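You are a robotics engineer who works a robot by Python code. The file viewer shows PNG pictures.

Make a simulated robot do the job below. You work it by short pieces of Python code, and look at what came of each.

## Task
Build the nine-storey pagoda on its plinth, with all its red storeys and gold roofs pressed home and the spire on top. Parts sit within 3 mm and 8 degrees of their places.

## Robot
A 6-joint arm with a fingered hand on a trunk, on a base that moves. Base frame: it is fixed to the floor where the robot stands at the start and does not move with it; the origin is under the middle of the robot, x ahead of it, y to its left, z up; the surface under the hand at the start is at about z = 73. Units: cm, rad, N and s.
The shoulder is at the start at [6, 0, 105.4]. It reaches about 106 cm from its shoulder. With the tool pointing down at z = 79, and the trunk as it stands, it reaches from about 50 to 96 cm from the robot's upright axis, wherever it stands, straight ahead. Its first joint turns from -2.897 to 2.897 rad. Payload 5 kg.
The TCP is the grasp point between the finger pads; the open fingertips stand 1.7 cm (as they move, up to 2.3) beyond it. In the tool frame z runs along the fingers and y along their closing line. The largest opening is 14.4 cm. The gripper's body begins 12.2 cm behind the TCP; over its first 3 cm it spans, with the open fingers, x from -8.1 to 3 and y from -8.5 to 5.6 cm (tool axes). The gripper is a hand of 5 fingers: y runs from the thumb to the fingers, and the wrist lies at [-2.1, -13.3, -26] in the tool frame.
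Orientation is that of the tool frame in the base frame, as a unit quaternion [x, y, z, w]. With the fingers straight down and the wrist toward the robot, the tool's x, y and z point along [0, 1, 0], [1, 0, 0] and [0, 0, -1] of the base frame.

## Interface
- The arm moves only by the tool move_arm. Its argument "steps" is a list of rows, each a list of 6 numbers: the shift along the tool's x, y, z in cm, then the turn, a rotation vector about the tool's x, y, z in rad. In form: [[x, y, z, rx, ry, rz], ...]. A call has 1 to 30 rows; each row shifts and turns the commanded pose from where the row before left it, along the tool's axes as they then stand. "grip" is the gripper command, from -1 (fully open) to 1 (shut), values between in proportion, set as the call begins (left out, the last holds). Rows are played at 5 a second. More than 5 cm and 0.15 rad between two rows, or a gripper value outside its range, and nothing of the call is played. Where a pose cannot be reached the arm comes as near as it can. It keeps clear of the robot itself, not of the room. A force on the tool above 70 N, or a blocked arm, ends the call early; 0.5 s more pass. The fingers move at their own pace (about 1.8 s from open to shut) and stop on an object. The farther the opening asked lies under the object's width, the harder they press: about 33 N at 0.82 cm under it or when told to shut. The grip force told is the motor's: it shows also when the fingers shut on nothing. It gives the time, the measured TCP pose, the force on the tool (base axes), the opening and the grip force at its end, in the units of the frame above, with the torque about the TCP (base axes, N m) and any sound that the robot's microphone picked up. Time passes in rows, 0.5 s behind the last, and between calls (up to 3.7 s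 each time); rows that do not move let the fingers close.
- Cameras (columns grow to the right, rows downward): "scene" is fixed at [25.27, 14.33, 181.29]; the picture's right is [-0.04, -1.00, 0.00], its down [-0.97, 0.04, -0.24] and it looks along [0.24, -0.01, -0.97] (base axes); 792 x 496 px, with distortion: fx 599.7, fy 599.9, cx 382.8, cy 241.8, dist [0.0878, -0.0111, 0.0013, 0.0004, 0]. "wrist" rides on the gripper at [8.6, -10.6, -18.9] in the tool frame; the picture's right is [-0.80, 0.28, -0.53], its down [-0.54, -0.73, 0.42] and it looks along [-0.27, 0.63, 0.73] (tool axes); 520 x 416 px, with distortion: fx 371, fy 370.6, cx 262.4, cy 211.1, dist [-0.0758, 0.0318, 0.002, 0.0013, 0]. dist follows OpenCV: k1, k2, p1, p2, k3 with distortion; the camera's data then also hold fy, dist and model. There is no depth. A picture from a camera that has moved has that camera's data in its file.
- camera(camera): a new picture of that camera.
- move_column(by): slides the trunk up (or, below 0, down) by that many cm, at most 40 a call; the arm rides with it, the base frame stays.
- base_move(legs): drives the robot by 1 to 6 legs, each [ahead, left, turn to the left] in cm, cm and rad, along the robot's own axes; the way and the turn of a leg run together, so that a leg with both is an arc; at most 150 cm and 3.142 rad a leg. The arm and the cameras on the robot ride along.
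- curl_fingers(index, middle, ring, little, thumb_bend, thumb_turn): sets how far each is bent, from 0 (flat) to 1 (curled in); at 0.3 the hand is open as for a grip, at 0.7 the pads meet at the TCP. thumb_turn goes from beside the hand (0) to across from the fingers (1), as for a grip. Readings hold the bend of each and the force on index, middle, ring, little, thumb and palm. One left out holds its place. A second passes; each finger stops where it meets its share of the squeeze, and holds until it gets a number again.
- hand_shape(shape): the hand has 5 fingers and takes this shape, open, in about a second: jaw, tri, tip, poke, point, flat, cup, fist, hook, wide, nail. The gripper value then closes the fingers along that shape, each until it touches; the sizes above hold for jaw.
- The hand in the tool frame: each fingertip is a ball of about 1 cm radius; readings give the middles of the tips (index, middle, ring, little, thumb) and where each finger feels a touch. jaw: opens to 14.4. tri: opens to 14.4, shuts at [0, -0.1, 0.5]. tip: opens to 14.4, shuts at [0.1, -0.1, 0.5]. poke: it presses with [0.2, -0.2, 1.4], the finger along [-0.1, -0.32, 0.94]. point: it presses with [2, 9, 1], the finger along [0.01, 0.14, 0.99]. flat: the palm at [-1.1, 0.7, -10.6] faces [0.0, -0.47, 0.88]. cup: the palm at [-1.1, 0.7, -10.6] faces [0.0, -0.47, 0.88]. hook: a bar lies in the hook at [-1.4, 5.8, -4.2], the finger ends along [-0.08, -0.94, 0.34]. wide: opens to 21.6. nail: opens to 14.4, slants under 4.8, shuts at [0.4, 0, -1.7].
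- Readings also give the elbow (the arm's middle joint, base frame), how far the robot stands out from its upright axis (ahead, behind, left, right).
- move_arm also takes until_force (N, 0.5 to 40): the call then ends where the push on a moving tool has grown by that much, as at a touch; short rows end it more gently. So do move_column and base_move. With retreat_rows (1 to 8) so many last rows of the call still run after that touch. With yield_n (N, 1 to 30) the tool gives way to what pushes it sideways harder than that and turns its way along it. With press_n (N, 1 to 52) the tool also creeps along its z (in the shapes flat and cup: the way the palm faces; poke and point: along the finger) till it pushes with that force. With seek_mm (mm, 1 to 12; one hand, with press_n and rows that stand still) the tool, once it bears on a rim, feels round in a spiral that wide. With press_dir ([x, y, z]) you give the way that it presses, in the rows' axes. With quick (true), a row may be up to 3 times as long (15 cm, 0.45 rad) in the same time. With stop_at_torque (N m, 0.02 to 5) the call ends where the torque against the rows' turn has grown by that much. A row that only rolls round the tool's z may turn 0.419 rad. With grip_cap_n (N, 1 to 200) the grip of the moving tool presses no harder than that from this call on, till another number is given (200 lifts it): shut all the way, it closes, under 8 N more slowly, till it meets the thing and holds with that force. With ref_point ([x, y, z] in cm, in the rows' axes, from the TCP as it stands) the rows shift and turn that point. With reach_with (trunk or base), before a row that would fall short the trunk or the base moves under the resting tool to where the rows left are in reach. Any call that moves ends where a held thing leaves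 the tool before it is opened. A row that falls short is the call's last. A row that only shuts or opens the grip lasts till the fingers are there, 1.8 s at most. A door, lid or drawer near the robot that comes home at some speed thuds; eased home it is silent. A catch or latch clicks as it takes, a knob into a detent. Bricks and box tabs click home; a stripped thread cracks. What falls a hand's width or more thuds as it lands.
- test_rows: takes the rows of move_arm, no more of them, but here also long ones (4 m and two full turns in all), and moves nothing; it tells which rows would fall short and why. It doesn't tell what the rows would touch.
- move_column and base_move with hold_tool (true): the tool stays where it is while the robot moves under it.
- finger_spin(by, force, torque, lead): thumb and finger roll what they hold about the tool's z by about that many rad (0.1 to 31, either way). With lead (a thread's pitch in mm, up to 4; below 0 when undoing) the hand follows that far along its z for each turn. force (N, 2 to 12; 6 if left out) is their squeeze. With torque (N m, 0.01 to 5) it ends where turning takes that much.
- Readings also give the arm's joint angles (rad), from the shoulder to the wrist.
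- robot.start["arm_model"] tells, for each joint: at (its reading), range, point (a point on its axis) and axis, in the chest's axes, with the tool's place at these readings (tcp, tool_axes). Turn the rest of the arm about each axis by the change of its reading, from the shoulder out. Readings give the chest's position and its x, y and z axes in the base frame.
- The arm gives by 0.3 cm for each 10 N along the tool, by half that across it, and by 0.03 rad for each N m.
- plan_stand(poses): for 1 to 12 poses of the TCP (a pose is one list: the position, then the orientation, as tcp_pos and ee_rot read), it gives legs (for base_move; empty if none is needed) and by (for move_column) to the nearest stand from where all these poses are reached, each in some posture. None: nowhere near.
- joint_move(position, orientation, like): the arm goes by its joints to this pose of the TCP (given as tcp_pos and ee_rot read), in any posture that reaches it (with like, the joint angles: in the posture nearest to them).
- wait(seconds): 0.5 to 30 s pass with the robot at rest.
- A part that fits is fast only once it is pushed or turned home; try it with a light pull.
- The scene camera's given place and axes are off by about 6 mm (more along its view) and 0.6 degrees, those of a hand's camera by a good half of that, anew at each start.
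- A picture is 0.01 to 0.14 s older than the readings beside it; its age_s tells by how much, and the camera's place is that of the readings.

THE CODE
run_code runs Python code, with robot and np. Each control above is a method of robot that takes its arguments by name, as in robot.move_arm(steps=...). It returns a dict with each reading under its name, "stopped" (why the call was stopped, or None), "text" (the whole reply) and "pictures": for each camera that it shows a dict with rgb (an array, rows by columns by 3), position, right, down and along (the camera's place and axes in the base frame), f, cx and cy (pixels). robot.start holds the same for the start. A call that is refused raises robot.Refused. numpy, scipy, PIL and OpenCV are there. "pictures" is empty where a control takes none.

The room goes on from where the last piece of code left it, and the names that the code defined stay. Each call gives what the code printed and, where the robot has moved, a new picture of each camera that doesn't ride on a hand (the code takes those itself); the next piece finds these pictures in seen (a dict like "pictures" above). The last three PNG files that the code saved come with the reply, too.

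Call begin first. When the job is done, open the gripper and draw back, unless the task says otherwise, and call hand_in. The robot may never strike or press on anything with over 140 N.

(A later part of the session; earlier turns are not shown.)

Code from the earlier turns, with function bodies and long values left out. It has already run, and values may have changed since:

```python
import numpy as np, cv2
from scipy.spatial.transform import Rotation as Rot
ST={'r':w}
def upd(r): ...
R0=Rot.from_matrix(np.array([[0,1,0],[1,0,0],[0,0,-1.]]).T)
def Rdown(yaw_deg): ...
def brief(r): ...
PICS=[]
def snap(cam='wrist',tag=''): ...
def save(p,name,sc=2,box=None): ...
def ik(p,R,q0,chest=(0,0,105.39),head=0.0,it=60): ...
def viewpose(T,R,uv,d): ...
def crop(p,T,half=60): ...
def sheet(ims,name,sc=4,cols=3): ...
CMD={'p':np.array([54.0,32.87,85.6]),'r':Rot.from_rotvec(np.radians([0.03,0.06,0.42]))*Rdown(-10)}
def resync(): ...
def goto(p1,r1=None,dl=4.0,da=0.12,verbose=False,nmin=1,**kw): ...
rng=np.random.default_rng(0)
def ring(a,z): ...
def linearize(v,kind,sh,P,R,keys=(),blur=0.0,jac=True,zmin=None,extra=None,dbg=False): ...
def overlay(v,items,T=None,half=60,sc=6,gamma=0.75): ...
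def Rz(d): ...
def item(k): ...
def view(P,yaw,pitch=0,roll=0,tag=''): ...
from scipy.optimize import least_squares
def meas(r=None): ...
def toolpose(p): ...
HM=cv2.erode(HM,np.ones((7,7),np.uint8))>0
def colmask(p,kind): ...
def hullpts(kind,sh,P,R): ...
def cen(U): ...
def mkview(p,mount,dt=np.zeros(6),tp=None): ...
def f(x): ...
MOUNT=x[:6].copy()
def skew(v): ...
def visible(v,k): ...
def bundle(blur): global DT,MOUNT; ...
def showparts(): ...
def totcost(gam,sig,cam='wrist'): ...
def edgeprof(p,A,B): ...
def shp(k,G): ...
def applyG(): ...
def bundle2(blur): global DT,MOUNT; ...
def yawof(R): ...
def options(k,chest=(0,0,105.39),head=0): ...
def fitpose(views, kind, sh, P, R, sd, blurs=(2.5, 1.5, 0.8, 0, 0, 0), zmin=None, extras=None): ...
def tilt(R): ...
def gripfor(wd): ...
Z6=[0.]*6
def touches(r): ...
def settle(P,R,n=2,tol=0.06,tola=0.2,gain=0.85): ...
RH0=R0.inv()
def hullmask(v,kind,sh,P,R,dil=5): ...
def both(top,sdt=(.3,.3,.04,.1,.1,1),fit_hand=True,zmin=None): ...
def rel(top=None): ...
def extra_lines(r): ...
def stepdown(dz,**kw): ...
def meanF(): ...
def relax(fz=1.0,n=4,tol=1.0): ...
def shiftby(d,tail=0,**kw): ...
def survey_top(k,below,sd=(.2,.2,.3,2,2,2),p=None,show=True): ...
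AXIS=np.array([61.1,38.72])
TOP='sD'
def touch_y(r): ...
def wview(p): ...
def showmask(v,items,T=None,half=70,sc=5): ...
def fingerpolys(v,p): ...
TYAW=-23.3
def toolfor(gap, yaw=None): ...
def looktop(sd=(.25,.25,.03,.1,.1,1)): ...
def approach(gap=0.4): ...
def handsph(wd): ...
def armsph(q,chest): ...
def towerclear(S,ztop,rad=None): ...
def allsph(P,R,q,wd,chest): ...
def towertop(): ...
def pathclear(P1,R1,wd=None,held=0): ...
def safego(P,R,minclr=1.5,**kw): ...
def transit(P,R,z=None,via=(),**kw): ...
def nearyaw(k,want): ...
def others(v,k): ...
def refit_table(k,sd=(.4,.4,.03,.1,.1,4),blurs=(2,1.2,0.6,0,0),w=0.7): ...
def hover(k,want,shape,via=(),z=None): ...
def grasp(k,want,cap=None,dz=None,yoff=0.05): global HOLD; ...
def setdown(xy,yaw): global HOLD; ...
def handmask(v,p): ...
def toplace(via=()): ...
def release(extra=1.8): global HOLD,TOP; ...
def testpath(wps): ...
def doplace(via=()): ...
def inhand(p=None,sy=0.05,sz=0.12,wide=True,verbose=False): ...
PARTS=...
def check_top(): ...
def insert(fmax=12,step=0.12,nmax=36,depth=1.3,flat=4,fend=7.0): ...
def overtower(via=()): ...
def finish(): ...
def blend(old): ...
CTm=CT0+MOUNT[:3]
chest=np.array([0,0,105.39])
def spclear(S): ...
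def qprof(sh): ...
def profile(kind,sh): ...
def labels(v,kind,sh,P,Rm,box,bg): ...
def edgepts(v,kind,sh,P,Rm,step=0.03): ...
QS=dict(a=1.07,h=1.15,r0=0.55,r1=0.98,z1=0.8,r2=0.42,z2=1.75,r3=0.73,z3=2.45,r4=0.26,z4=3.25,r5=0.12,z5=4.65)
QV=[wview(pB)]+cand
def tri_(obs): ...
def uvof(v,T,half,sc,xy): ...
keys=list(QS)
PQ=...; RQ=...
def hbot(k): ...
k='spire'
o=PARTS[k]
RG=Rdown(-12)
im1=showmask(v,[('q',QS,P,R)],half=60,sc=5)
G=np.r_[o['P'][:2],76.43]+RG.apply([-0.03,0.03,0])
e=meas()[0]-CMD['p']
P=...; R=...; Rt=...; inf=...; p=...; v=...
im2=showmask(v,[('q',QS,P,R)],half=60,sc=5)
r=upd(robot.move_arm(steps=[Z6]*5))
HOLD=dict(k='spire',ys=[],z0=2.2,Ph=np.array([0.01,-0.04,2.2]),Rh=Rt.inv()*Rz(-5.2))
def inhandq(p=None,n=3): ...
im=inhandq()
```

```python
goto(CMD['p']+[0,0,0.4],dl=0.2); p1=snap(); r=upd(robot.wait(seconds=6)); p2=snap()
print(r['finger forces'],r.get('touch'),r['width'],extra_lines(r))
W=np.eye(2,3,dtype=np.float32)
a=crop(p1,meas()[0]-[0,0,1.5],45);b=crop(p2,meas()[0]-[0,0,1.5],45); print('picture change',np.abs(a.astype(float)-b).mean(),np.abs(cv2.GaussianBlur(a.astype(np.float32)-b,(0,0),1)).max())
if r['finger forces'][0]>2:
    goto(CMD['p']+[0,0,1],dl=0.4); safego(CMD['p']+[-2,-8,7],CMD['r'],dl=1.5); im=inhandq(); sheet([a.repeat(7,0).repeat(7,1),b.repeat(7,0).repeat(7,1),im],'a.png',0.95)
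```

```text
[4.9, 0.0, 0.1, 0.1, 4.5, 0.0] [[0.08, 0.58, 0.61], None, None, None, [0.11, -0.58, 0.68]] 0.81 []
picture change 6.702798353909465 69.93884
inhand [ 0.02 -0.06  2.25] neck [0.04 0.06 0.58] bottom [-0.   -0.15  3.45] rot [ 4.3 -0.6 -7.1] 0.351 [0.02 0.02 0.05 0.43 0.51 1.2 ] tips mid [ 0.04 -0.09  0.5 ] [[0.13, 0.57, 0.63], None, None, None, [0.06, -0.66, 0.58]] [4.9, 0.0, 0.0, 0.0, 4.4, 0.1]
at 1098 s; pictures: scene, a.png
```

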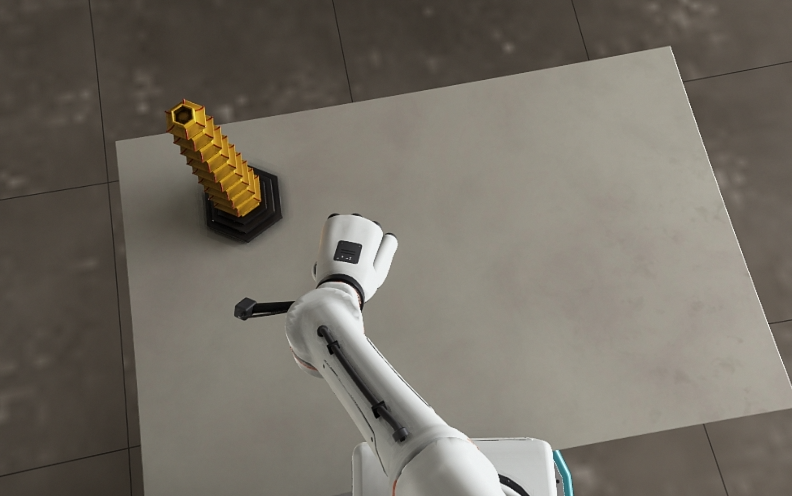

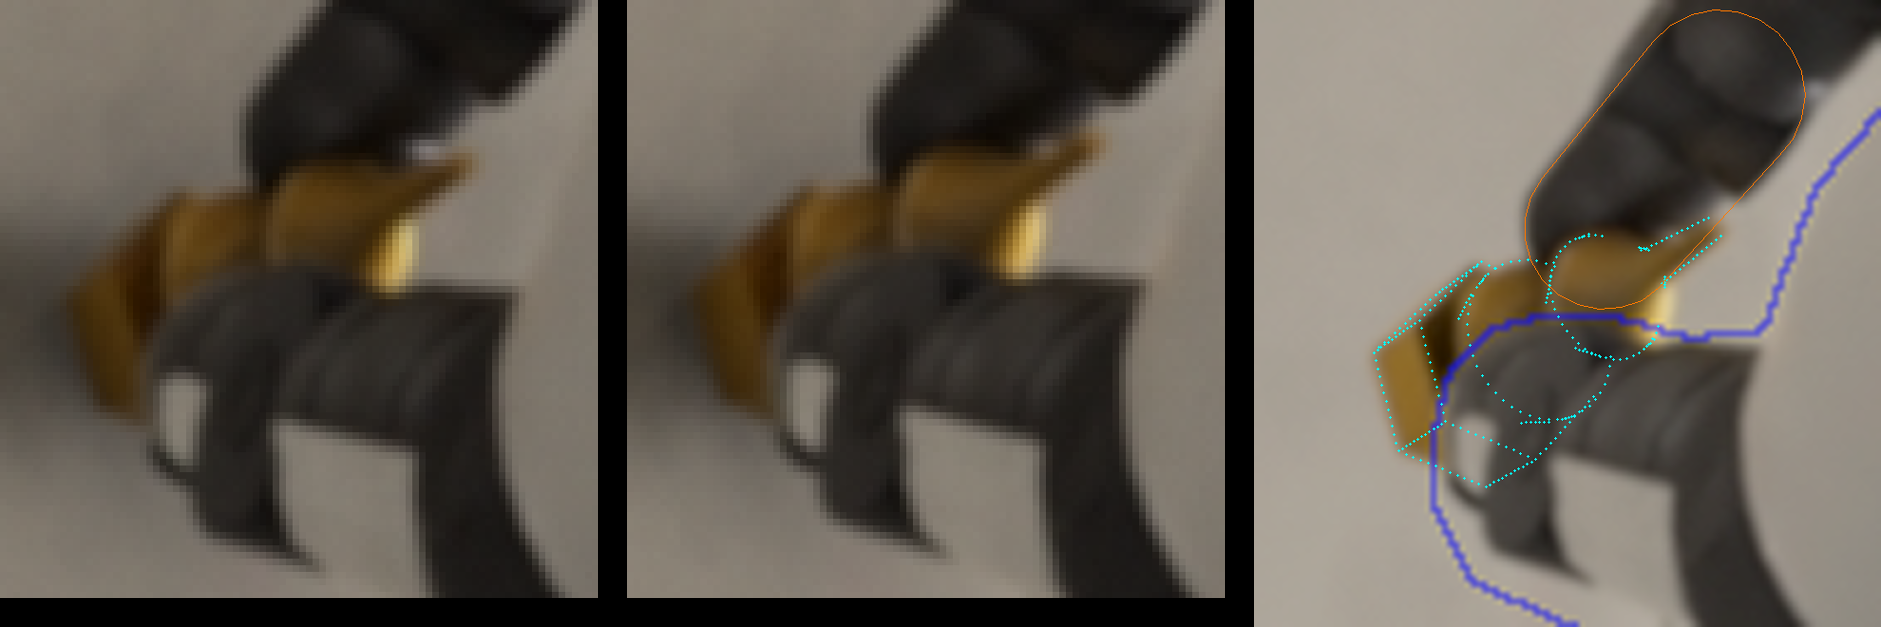

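```python
upd(robot.wait(seconds=8)); im0=inhandq()
def slideq():
    d=HOLD['Ph']-CTm;d/=np.linalg.norm(d); neck=HOLD['Ph']+HOLD['Rh'].apply([0,0,1.67]); lam=d@(np.array([0.09,-0.03,0.47])-neck); HOLD['Ph']=HOLD['Ph']+0.85*lam*d; print('slid',round(lam,2),HOLD['Ph'].round(2))
slideq(); old=(HOLD['Ph'].copy(),HOLD['Rh'])
P5,R5=toolfor(6); print(P5.round(2),R5.as_matrix()[:,1].round(2)); print(testpath([(np.r_[CMD['p'][:2],P5[2]],CMD['r']),(P5,R5),toolfor(-1)]))
sheet([im0],'a.png',1)
```

```text
inhand [ 0.   -0.02  2.27] neck [0.05 0.05 0.6 ] bottom [-0.03 -0.07  3.47] rot [  2.5  -1.3 -10.1] 0.47 [0.02 0.02 0.05 0.45 0.51 1.2 ] tips mid [ 0.06 -0.05  0.5 ] [[0.15, 0.62, 0.67], None, None, None, [0.04, -0.6, 0.46]] [4.8, 0.1, 0.0, 0.0, 4.6, 0.0]
slid -0.15 [ 0.05 -0.08  2.16]
[ 61.08  38.62 118.7 ] [ 0.83 -0.55  0.04]
every row is in reach
fingertips at the last pose, as now bent (base frame): [[62.1, 38.0, 111.3], [59.7, 37.8, 120.0], [58.0, 36.0, 121.0], [56.9, 34.8, 121.7], [59.8, 39.4, 111.3]]
at 1106 s; pictures: scene, a.png
```

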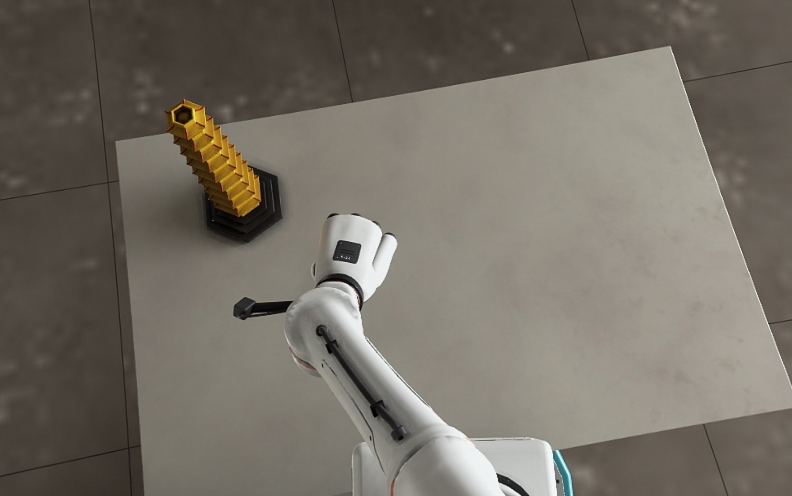

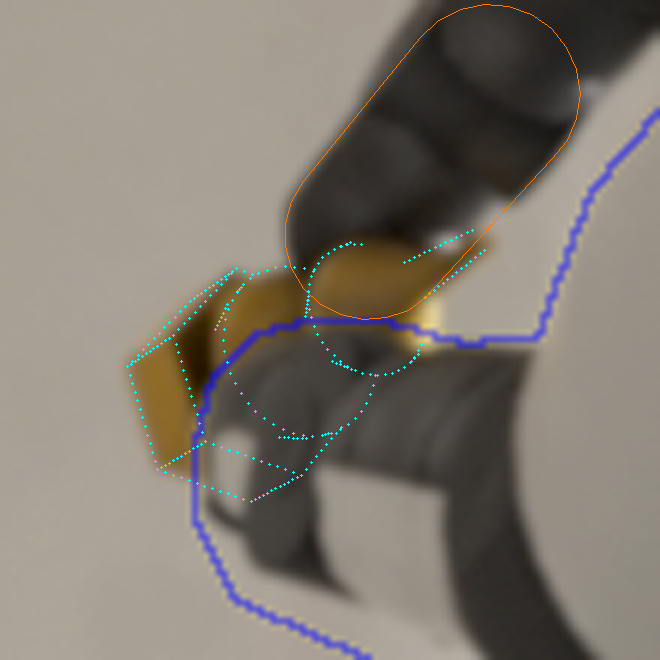

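```python
def avgp(L): p=dict(L[-1]); p['rgb']=np.mean([a['rgb'] for a in L],0).round().astype(np.uint8); return p
pa=avgp(PICS[-6:-3]); pb=avgp(PICS[-3:])
box=(195,235,295,315)
def cb(p): return (255*(p['rgb'][box[1]:box[3],box[0]:box[2]]/255.)**0.7).astype(np.uint8)
df=np.clip(128+3*(cb(pb).astype(int)-cb(pa)),0,255).astype(np.uint8)
def grid(im,sc=9):
    im=cv2.resize(im,None,fx=sc,fy=sc,interpolation=cv2.INTER_CUBIC)
    for u in range(200,295,10):
        for v_ in range(240,315,10): cv2.drawMarker(im,(int((u-box[0]+.5)*sc),int((v_-box[1]+.5)*sc)),(0,255,255),cv2.MARKER_CROSS,7,1)
    return im
sheet([grid(cb(pa)),grid(cb(pb)),grid(df)],'a.png',1,2)
```

```text
at 1106 s; pictures: a.png
```

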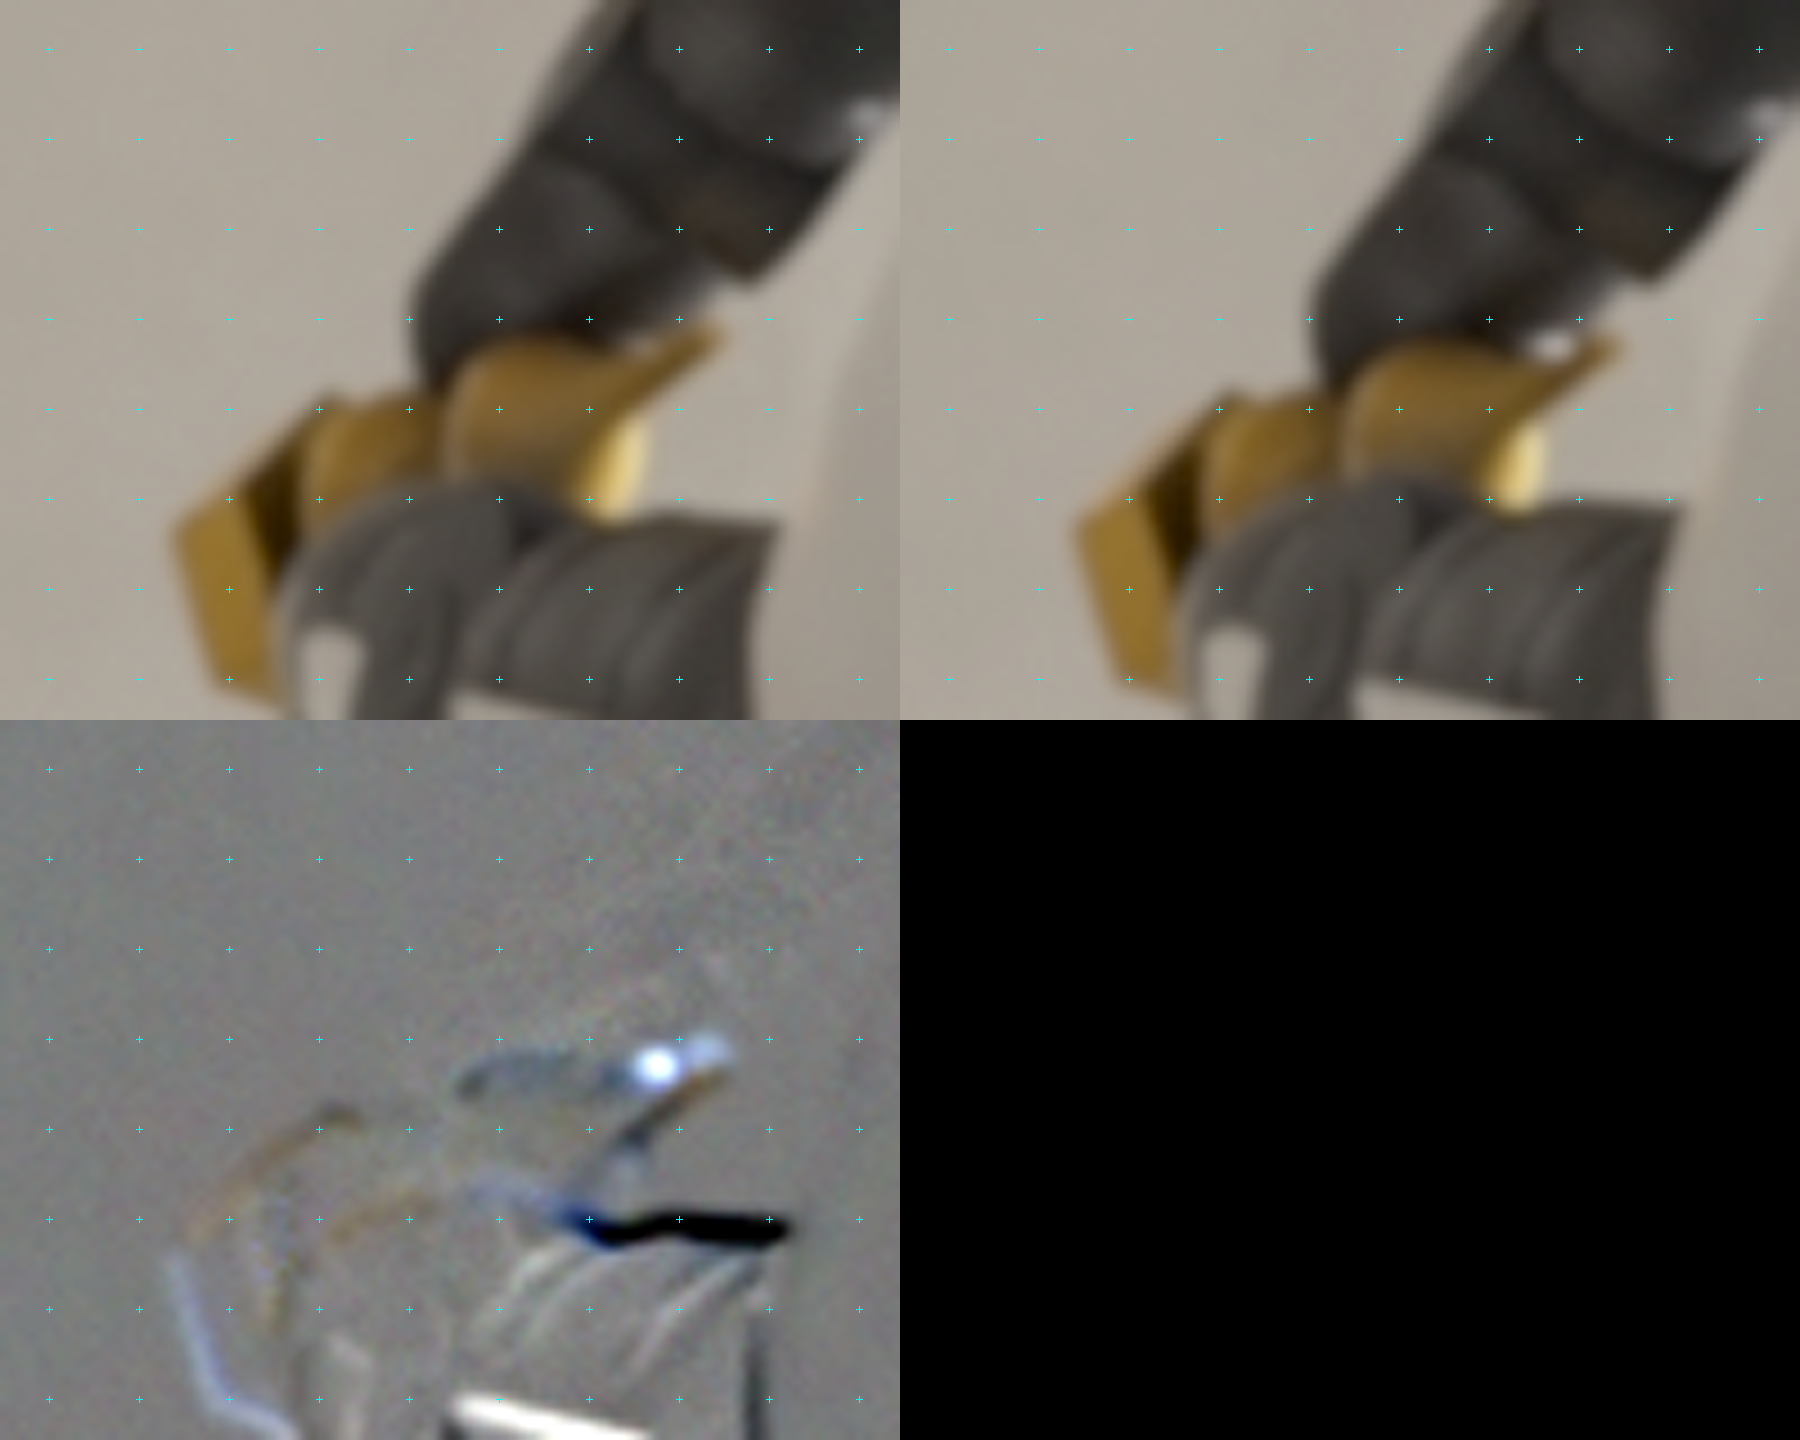

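```python
def goldview(p):
    v=wview(p); f=cv2.GaussianBlur(p['rgb'].astype(np.float32),(0,0),0.5)
    g=(f[...,0]-f[...,2])-0.16*f.mean(2)
    v.img=np.stack([g*1.2+60,g*1.2+60,f.mean(2)*0.35+40],2).astype(np.float32); v.sig=1.2; return v
def inhandq(p=None,n=3):
    p=p or avgp([snap() for i in range(n)]); v=goldview(p);Pt,Rt=toolpose(p);res=[];tips=np.array(p['r']['fingertips'])
    for rx,ry,rz in[(0,0,0),(3,0,0),(-3,0,0),(0,3,0),(0,-3,0),(0,0,5),(0,0,-5)]:
        R1=Rt*Rot.from_rotvec(np.radians([rx,ry,rz]))*HOLD['Rh']; neck=Pt+Rt.apply([0.08,-0.01,0.47])
        P,R,inf=fitpose(v,'q',QS,neck-R1.apply([0,0,1.67]),R1,sd=[.15,.15,.03,4,4,6],blurs=(1.2,0.6,0,0,0)); c=linearize(v,'q',QS,P,R,jac=False)['cost']
        res.append((c,Rt.inv().apply(P-Pt),np.degrees((Rt.inv()*R*RH0.inv()).as_rotvec())))
    res.sort(key=lambda x:x[0]); 
    for c,a,b in res[:4]: print('   ',round(c,3),a.round(2),b.round(1))
    HOLD['Ph']=np.mean([x[1] for x in res[:3]],0); HOLD['Rh']=Rot.from_rotvec(np.radians(np.mean([x[2] for x in res[:3]],0)))*RH0
    P,R=Pt+Rt.apply(HOLD['Ph']),Rt*HOLD['Rh']
    print('inhand',HOLD['Ph'].round(2),'neck',Rt.inv().apply(P+R.apply([0,0,1.67])-Pt).round(2),'bottom',Rt.inv().apply(P+R.apply([0,0,-1.21])-Pt).round(2),'rot',np.degrees((HOLD['Rh']*RH0.inv()).as_rotvec()).round(1),p['r'].get('touch'),p['r']['finger forces'])
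    return showmask(v,[('q',QS,P,R)],T=P+R.apply([0,0,1.5]),half=55,sc=6)
v=wview(pb);Pt,Rt=toolpose(pb)
obs=np.array([(273.1,272.9),(213.8,293.2),(218.8,310.7),(221.5,288.8),(231.4,277.7)])
VB=ring(QS['a'],-QS['h'])[:6];VT=ring(QS['a'],0)[:6]
def pr_(x,X): R=Rt*Rot.from_rotvec(np.radians(x[3:]))*RH0; return v.proj(Pt+Rt.apply(x[:3])+R.apply(X))
x0=np.array([0.05,-0.1,2.14,3,0,-7.]); near=lambda V_,u: V_[np.argmin(np.linalg.norm(pr_(x0,V_)-u,axis=1))]
X=np.array([[0,0,QS['z5']-0.03],near(VB,obs[1]),near(VB,obs[2]),near(VT,obs[3]),near(VT,obs[4])])
s_=least_squares(lambda x:np.r_[(pr_(x,X)-obs).ravel()/0.5,(pr_(x,[0,0,QS['z3']])[0,0]-254.9)/0.5,(x[2]-2.14)/0.05],x0); print('corners',s_.x.round(2),s_.fun.round(1))
ims=[inhandq(pa),inhandq(pb)]; sheet(ims,'a.png',1.2)
```

```text
corners [  0.05  -0.08   2.15   2.56  -0.4  -11.18] [-0.2  0.2 -0.6  1.  -0.1  0.5 -0.2 -0.6  0.8 -1.2  0.2  0.2]
    0.184 [ 0.05 -0.09  2.14] [ 3.2 -0.9 -8.5]
    0.184 [ 0.05 -0.1   2.13] [ 3.3 -1.  -8.4]
    0.185 [ 0.05 -0.11  2.13] [ 3.4 -0.8 -8.6]
    0.186 [ 0.04 -0.1   2.14] [ 3.4 -1.  -7.8]
inhand [ 0.05 -0.1   2.13] neck [ 0.08 -0.01  0.47] bottom [ 0.03 -0.17  3.34] rot [ 3.3 -0.9 -8.5] [[0.13, 0.57, 0.63], None, None, None, [0.06, -0.66, 0.58]] [4.9, 0.0, 0.0, 0.0, 4.4, 0.1]
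    0.246 [ 0.05 -0.06  2.15] [  1.6  -0.9 -10.2]
    0.247 [ 0.05 -0.07  2.13] [  1.6  -0.8 -11. ]
    0.249 [ 0.05 -0.08  2.13] [ 1.9 -0.8 -9.6]
    0.249 [ 0.05 -0.07  2.14] [  1.9  -0.5 -10. ]
inhand [ 0.05 -0.07  2.14] neck [ 0.08 -0.02  0.47] bottom [ 0.03 -0.1   3.34] rot [  1.7  -0.9 -10.2] [[0.15, 0.62, 0.67], None, None, None, [0.04, -0.6, 0.46]] [4.8, 0.1, 0.0, 0.0, 4.6, 0.0]
at 1106 s; pictures: a.png
```

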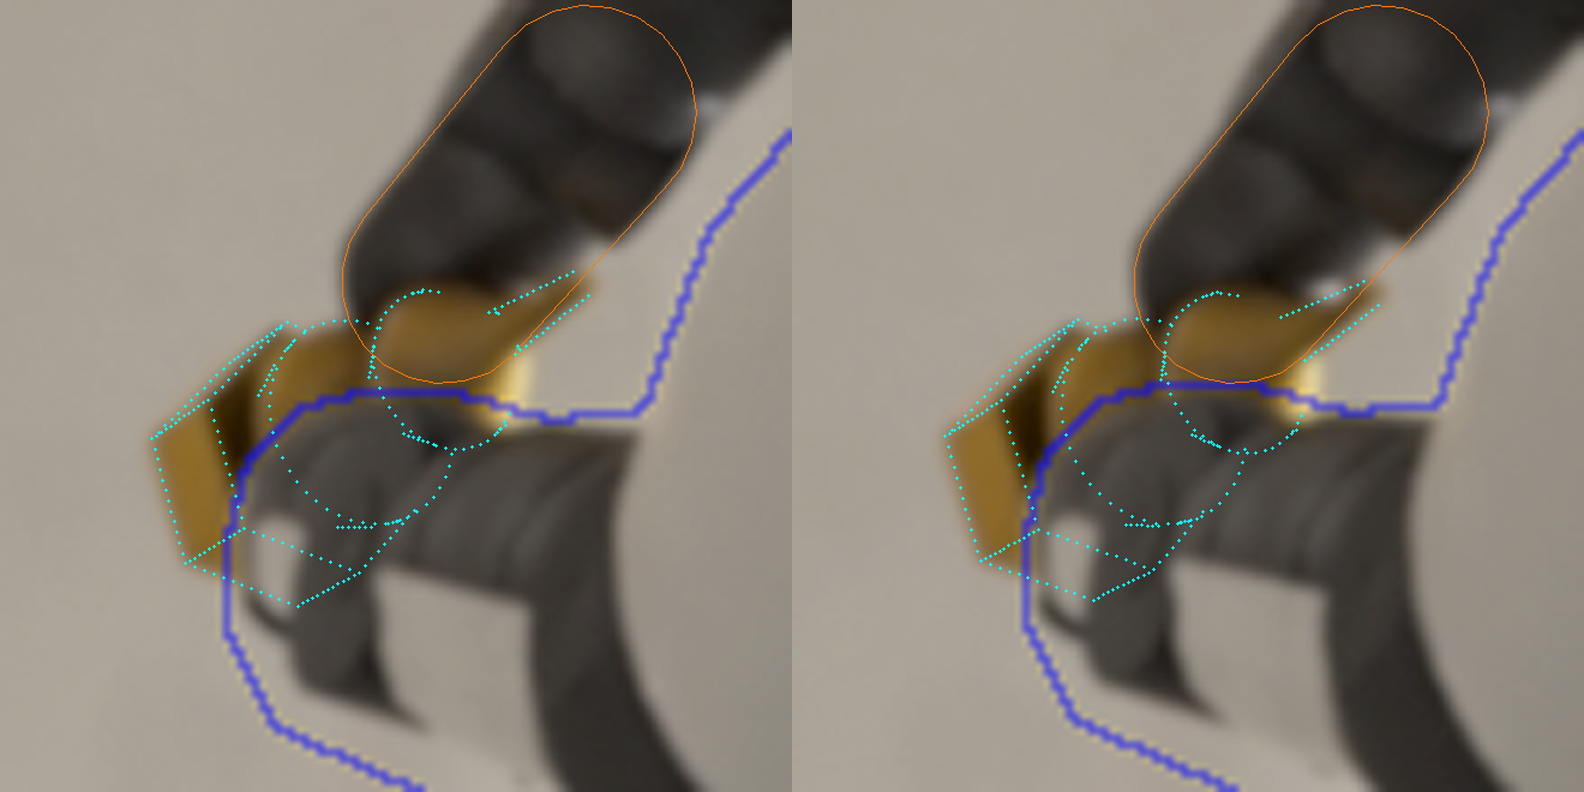

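```python
HOLD['Ph']=np.array([0.05,-0.075,2.14]);HOLD['Rh']=Rot.from_rotvec(np.radians([2.1,-0.7,-10.0]))*RH0; old=(HOLD['Ph'].copy(),HOLD['Rh'])
P5,R5=toolfor(7); transit(P5,R5,z=P5[2],dl=2.5,da=0.07)
im0=inhandq()
goto(*toolfor(4.5),dl=1.5); P,R,im1=looktop(); goto(*toolfor(2.8),dl=1.5); P2,R2,im2=looktop(); print(ST['r']['joint angles'],ST['r']['chest position'])
sheet([im0[10:650,10:650],im1[100:740,100:740],im2[100:740,100:740]],'a.png',1)
```

```text
0.17 [ 0.05 -0.06  2.13] [  1.6  -1.6 -10.7]
    0.17 [ 0.04 -0.07  2.13] [  1.8  -1.5 -10.3]
    0.174 [ 0.04 -0.07  2.13] [  1.7  -1.6 -10.2]
    0.176 [ 0.04 -0.07  2.13] [ 1.7 -1.6 -9.6]
inhand [ 0.04 -0.07  2.13] neck [ 0.09 -0.02  0.46] bottom [ 0.01 -0.1   3.34] rot [  1.7  -1.6 -10.4] [[0.11, 0.73, 0.59], None, None, None, [0.05, -0.69, 0.36]] [4.5, 0.1, 0.1, 0.0, 4.5, 0.0]
top [ 61.09  38.74 109.3 ] vs [ 61.15  38.7  109.33] -23.0 [(0.52, 0.88)] [0.01 0.02] touch [[0.08, 0.73, 0.6], None, None, None, [0.05, -0.62, 0.49]]
top [ 61.13  38.7  109.31] vs [ 61.15  38.7  109.33] -22.7 [(0.53, 0.76)] [0.01 0.02] touch [[0.05, 0.68, 0.61], None, None, None, [0.11, -0.57, 0.5]]
[-0.81, 0.476, 0.0, 1.035, -1.216, 1.794, 0.857] [0.11, 0.11, 105.23]
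at 1114 s; pictures: scene, a.png
```

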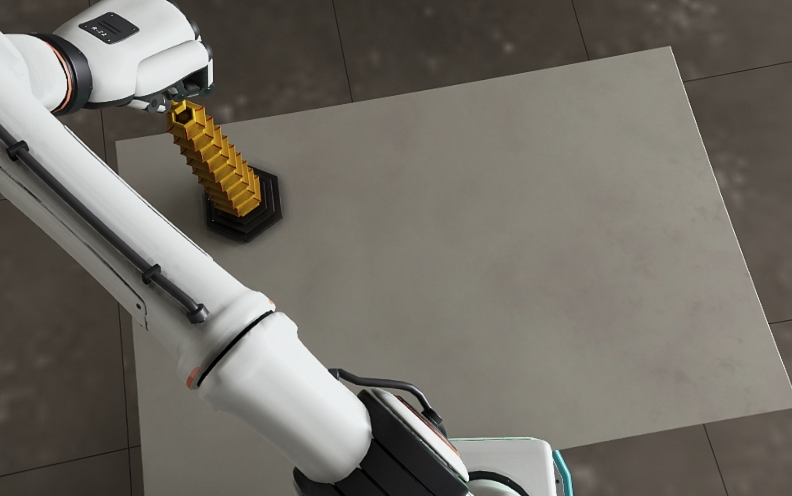

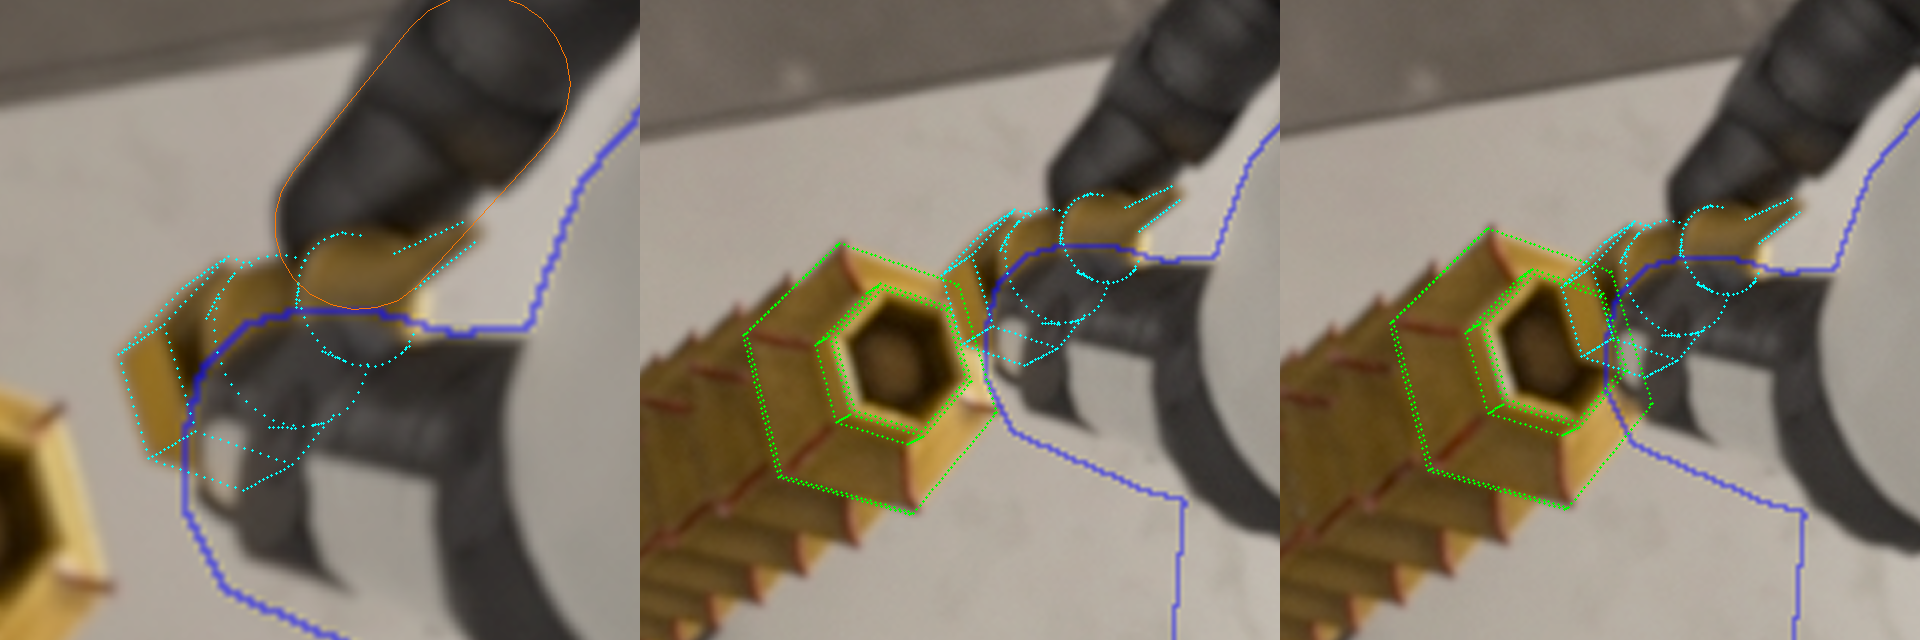

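```python
HOLD['Ph']=np.array([0.045,-0.07,2.135]);HOLD['Rh']=Rot.from_rotvec(np.radians([1.9,-1.1,-10.0]))*RH0
PARTS[TOP]['P'][:2]=[61.13,38.71]
approach(); snapped=False
for i in range(24):
    r=shiftby(np.array([0,0,-0.1]),tail=3);F=np.array(r['mean force']);e=rel();x=extra_lines(r)
    print(e,'F',F.round(1),'ff',[r['finger forces'][j] for j in(0,4)],r['width'],x if x else '')
    if any('snap' in l or 'click' in l for l in x): snapped=True
    if r['stopped'] or (snapped and F[2]>5.5) or F[2]>8 or np.hypot(*F[:2])>2.5 or e[2]<-1.2: break
    if not snapped and F[2]>2.5 and e[2]>-0.3: print('on the rim'); shiftby(np.array([0,0,0.3])); break
    if e[2]>0.05 and np.hypot(*e[:2])>0.11: shiftby(np.r_[-0.5*e[:2],0])
p=snap();v=wview(p);Pt,Rt=toolpose(p)
sheet([showmask(v,[('q',QS,Pt+Rt.apply(HOLD['Ph']),Rt*HOLD['Rh']),item(TOP)],half=70,sc=6),overlay(v,[],T=Pt+Rt.apply(HOLD['Ph']),half=70,sc=6)],'a.png',1); print(snapped)
```

```text
approach [-0.06 -0.05  0.96] [-0.04 -0.    0.68] [-0.02  0.01  0.48]
[-0.04 -0.05  0.39] F [-0.4 -0.  -0.2] ff [4.5, 4.4] 0.63 
[ 0.02 -0.06  0.23] F [-0.2 -0.1 -0.3] ff [4.5, 4.5] 0.63 
[-0.02 -0.05  0.11] F [-0.1 -0.2  0.1] ff [4.5, 4.4] 0.63 
[-0.03 -0.05  0.17] F [ 0.1  0.2 -0.5] ff [4.5, 4.6] 0.63 
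[-0.02 -0.   -0.01] F [ 0.   0.  -0.1] ff [4.6, 4.6] 0.66 
[-0.05 -0.03 -0.2 ] F [ 0.   0.2 -0.1] ff [4.6, 4.6] 0.66 
[-0.03 -0.06 -0.23] F [-0.1  0.  -0.2] ff [4.5, 4.5] 0.68 
[ 0.02 -0.04 -0.37] F [0.1 0.1 0.1] ff [4.8, 4.7] 0.68 
[ 0.02 -0.04 -0.37] F [ 0.  -0.2 -0.5] ff [4.7, 4.6] 0.68 
[-0.03 -0.05 -0.52] F [-0.   0.  -0.2] ff [4.6, 4.6] 0.68 
[-0.01 -0.08 -0.64] F [ 0.  -0.  -0.5] ff [4.6, 4.6] 0.68 
[ 0.04 -0.06 -0.7 ] F [-0.3  0.1  0.7] ff [4.7, 5.1] 1.04 ['heard: snap']
[ 0.04 -0.05 -0.66] F [0.1 0.1 2.2] ff [5.4, 5.3] 0.7 
[ 0.05 -0.05 -0.7 ] F [-0.1  0.1  4. ] ff [5.7, 5.4] 0.63 
[ 0.05 -0.01 -0.7 ] F [-0.1  0.1  5.7] ff [6.0, 5.8] 0.63 
True
at 1130 s; pictures: scene, a.png
```

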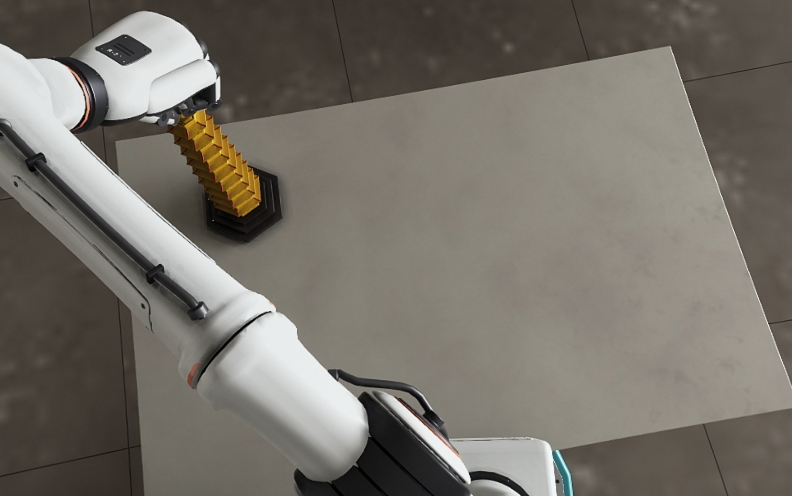

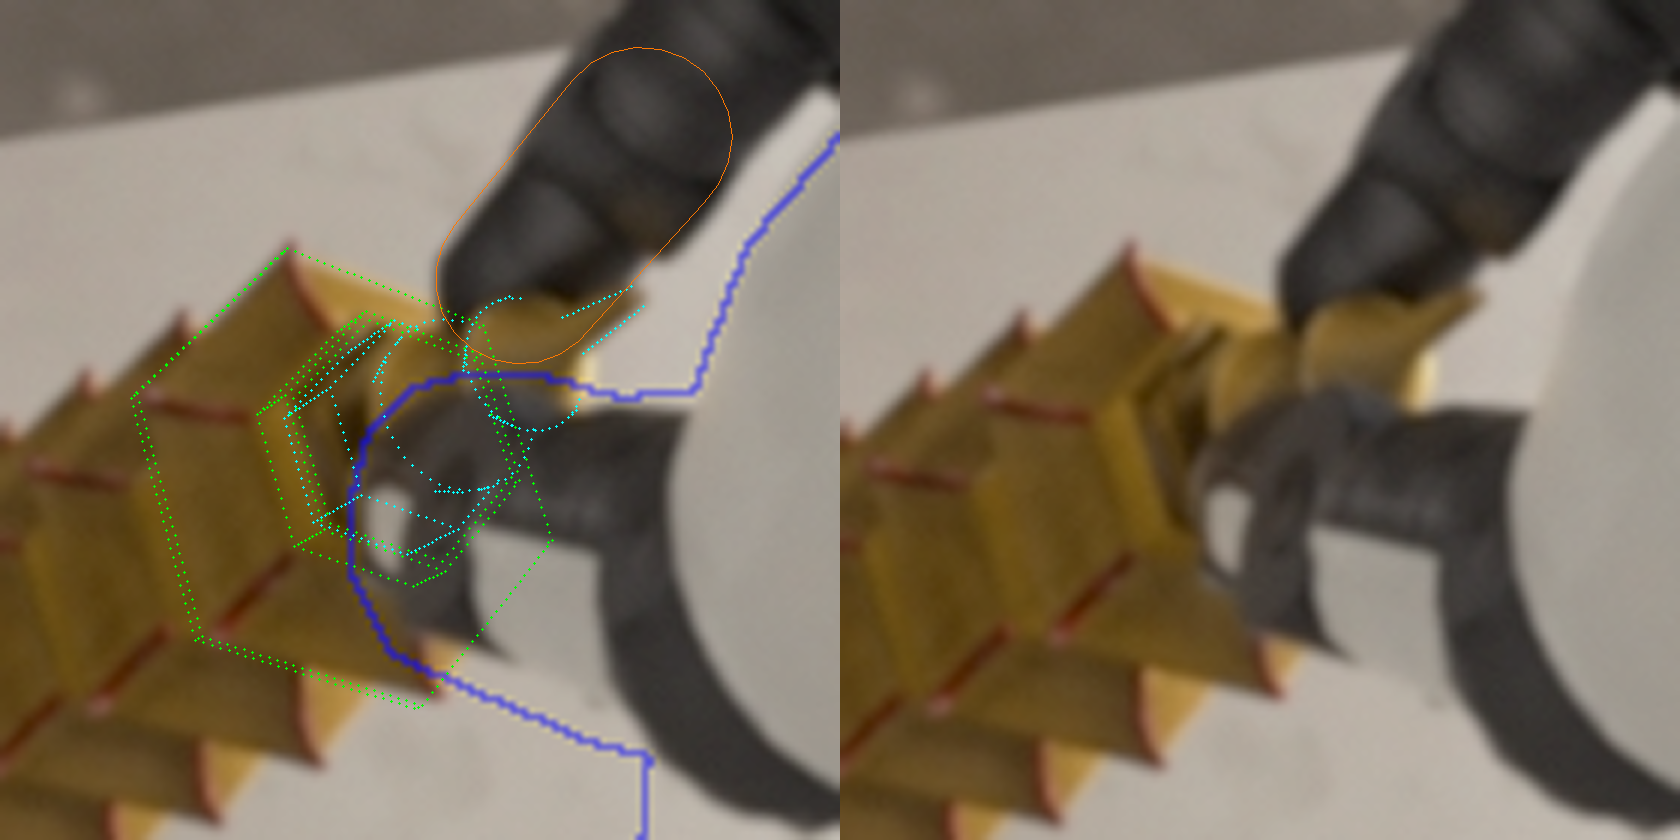

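```python
for i in range(2):
    r=shiftby(np.array([0,0,-0.08]),tail=3);F=np.array(r['mean force']);print(rel(),F.round(1),r['finger forces'],extra_lines(r))
    if F[2]>7.5 or np.hypot(*F[:2])>1.5: break
relax(fz=0.7,tol=0.7); zarm=rel()[2]
r=upd(robot.move_arm(steps=[Z6],grip=gripfor(4.2))); print(zarm,r['width'],r['finger forces'],r['force'],extra_lines(r))
resync(); HOLD=None
r=goto(CMD['p']+[0,0,7.5],dl=1.0); brief(r); print(extra_lines(r))
PARTS['spire']['P']=PARTS['rD']['P']+[0,0,1.21-0.72];PARTS['spire']['R']=Rz(TYAW)
p=snap(); save(p,'a.png',2)
```

```text
[ 0.02 -0.13 -0.68] [-0.4  0.5  7.3] [6.3, 0.1, 0.0, 0.0, 6.3, 0.1] []
[ 0.02 -0.12 -0.68] [-0.2  0.2  7.2] [6.4, 0.1, 0.1, 0.0, 6.3, 0.1] []
relaxed [ 0.13 -0.05  1.12]
-0.64 4.26 [0.0, 0.0, 0.0, 0.0, 0.0, 0.1] [-0.1, 0.1, 0.0] []
tcp [61.29, 38.68, 119.63] q [0.882, 0.471, 0.015, 0.008] F [0.3, -0.2, 0.5] T [0.0, 0.04, -0.01] w 4.26 ff [0.0, 0.0, 0.0, 0.0, 0.1, 0.0] stop None
[]
at 1140 s; pictures: scene, a.png
```

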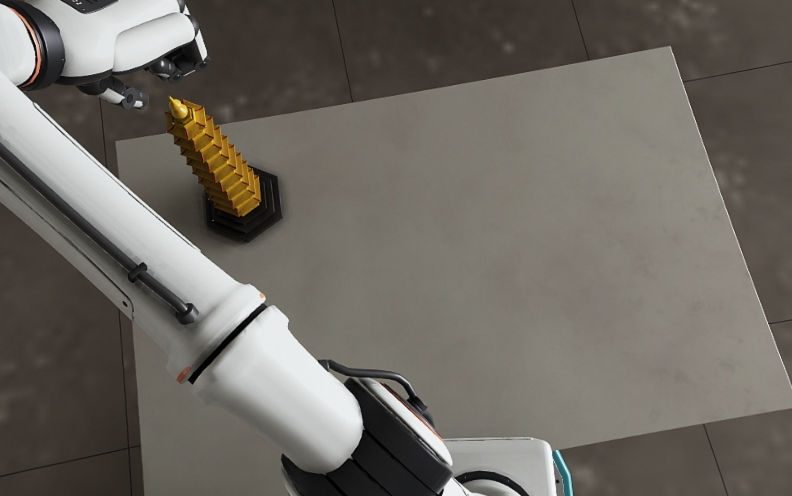

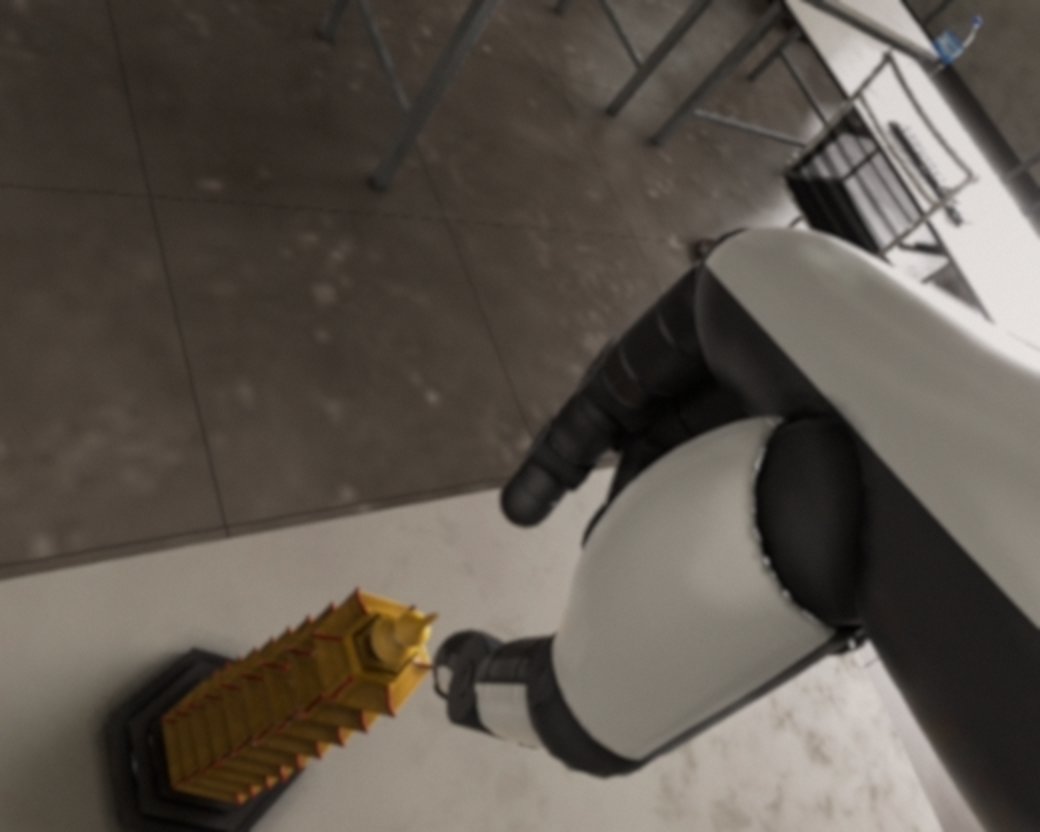

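```python
def towertop(): return 114.6
safego([47,24,120],Rdown(-30),dl=2.5)
def sideviews(T,dr,n=30000,elev=(-2,10),clr=8,uvr=((90,230),(90,230))):
    c=[];H1=handsph(4.0);q0=np.array(ST['r']['joint angles']);out=[]
    for k in range(n):
        R=Rot.from_euler('z',rng.uniform(-30,90),degrees=True)*R0*Rot.from_rotvec(np.radians([rng.uniform(-70,0),rng.uniform(-60,20),0]))
        uv=(rng.uniform(*uvr[0]),rng.uniform(*uvr[1])); d=rng.uniform(*dr)
        P=viewpose(T,R,uv,d); cam=P+R.apply(CTm); el=np.degrees(np.arctan2(cam[2]-T[2],np.hypot(*(cam-T)[:2])))
        if not elev[0]<el<elev[1]: continue
        S=np.c_[P+R.apply(H1[:,:3]),H1[:,3]]
        if (S[:,2]-S[:,3]).min()<80 or towerclear(S,115).min()<clr or np.hypot(*P[:2])<45 or np.hypot(*cam[:2])<34: continue
        v=mkview(dict(PICS[-1]),MOUNT,tp=(P,R)); U=v.proj(np.c_[np.full(9,AXIS[0]),np.full(9,AXIS[1]),np.linspace(T[2]-T[3-1]*0-HALF,T[2]+HALF,9)]).round().astype(int)
        if (U<25).any() or (U[:,0]>495).any() or (U[:,1]>390).any(): continue
        if not all(HM[max(0,y-25):y+25,max(0,x_-25):x_+25].all() for x_,y in U): continue
        q,er,sv=ik(P,R,q0)
        if er>1e-3 or not 0.5<q[5]<2.2 or q[3]>2.5: continue
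        if towerclear(allsph(P,R,q,4.0,chest),115).min()<clr: continue
        out.append((P,R,q)); print(P.round(1),R.as_matrix()[:,2].round(2),'cam',cam.round(1),round(d),round(el),q.round(2),U[[0,-1]].tolist())
        if len(out)>=5: break
    return out
HALF=20; o1=sideviews(np.r_[AXIS,94],(42,56))
HALF=10; print(); o2=sideviews(np.r_[AXIS,104],(26,34),elev=(0,12)); print(); o3=sideviews(np.r_[AXIS,86],(26,36),elev=(0,14))
```

```text
[36.4 35.7 91.5] [ 0.76  0.07 -0.65] cam [14.5 45.1 97.8] 46 5 [-1.52  0.43  0.    2.41 -2.11  1.82  2.45] [[130, 326], [255, 37]]
[31.  40.5 95.5] [ 0.71 -0.26 -0.65] cam [10.7 54.2 98.6] 52 5 [-1.64  0.47  0.    2.09 -1.98  2.03  1.73] [[87, 299], [285, 97]]
[32.4 36.1 90.3] [ 0.8  -0.   -0.61] cam [ 9.2 44.2 92.9] 51 -1 [-1.64  0.49  0.    2.42 -2.16  1.91  2.24] [[127, 311], [300, 87]]
[39.2 47.1 92.4] [ 0.49 -0.37 -0.79] cam [ 25.7  66.1 100.6] 44 8 [-1.41  0.74  0.    1.54 -1.81  2.06  1.58] [[125, 275], [338, 28]]
[32.9 32.9 95.3] [ 0.5  -0.55 -0.67] cam [14.4 48.9 98.2] 47 5 [-1.52  0.32  0.    2.17 -1.8   1.88  1.3 ] [[57, 159], [356, 52]]

[ 46.5  28.2 110.3] [ 0.5  -0.65 -0.58] cam [ 27.1  43.5 111.2] 34 12 [-1.18  0.05  0.    2.09 -1.9   1.68  0.77] [[54, 111], [276, 82]]
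[ 45.4  32.3 104.2] [ 0.44 -0.69 -0.57] cam [ 28.5  50.3 104.6] 33 1 [-1.24  0.32  0.    1.94 -1.94  1.89  0.9 ] [[109, 131], [326, 90]]
[ 47.9  25.7 104.3] [ 0.66 -0.27 -0.7 ] cam [ 26.7  37.7 108.3] 33 7 [-1.1  -0.1   0.    2.46 -2.11  1.43  1.64] [[52, 181], [231, 42]]
[ 49.4  27.2 103.6] [ 0.63 -0.19 -0.76] cam [ 28.1  38.  109.7] 32 10 [-1.04 -0.1   0.    2.43 -2.07  1.27  1.72] [[77, 201], [246, 48]]
[ 49.6  26.5 104.8] [ 0.62 -0.4  -0.68] cam [ 28.4  38.9 107.8] 32 7 [-1.07 -0.04  0.    2.35 -2.04  1.38  1.36] [[69, 153], [283, 55]]

[71.  24.7 85. ] [ 0.12  0.63 -0.77] cam [57.6  5.8 93.6] 33 13 [ 0.03  0.92  0.    1.48  1.12  1.51 -2.76] [[69, 236], [184, 40]]
[45.1 31.5 91. ] [ 0.48 -0.66 -0.57] cam [26.4 47.6 91.7] 35 9 [-1.24  0.5   0.    2.07 -1.92  1.69  1.22] [[77, 136], [286, 106]]
[43.4 32.  85.2] [ 0.41 -0.59 -0.69] cam [26.9 49.9 89.1] 35 5 [-1.26  0.6   0.    2.03 -1.82  1.66  1.51] [[119, 132], [320, 59]]
[42.9 30.8 84.4] [ 0.58 -0.3  -0.76] cam [25.3 46.8 91.2] 36 8 [-1.29  0.56  0.    2.23 -1.93  1.64  2.13] [[85, 189], [227, 35]]
[45.  32.9 88.8] [ 0.64 -0.54 -0.54] cam [27.7 50.5 87.9] 34 3 [-1.3   0.7   0.    2.02 -2.12  2.    1.66] [[29, 223], [220, 105]]
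at 1142 s; pictures: scene
```

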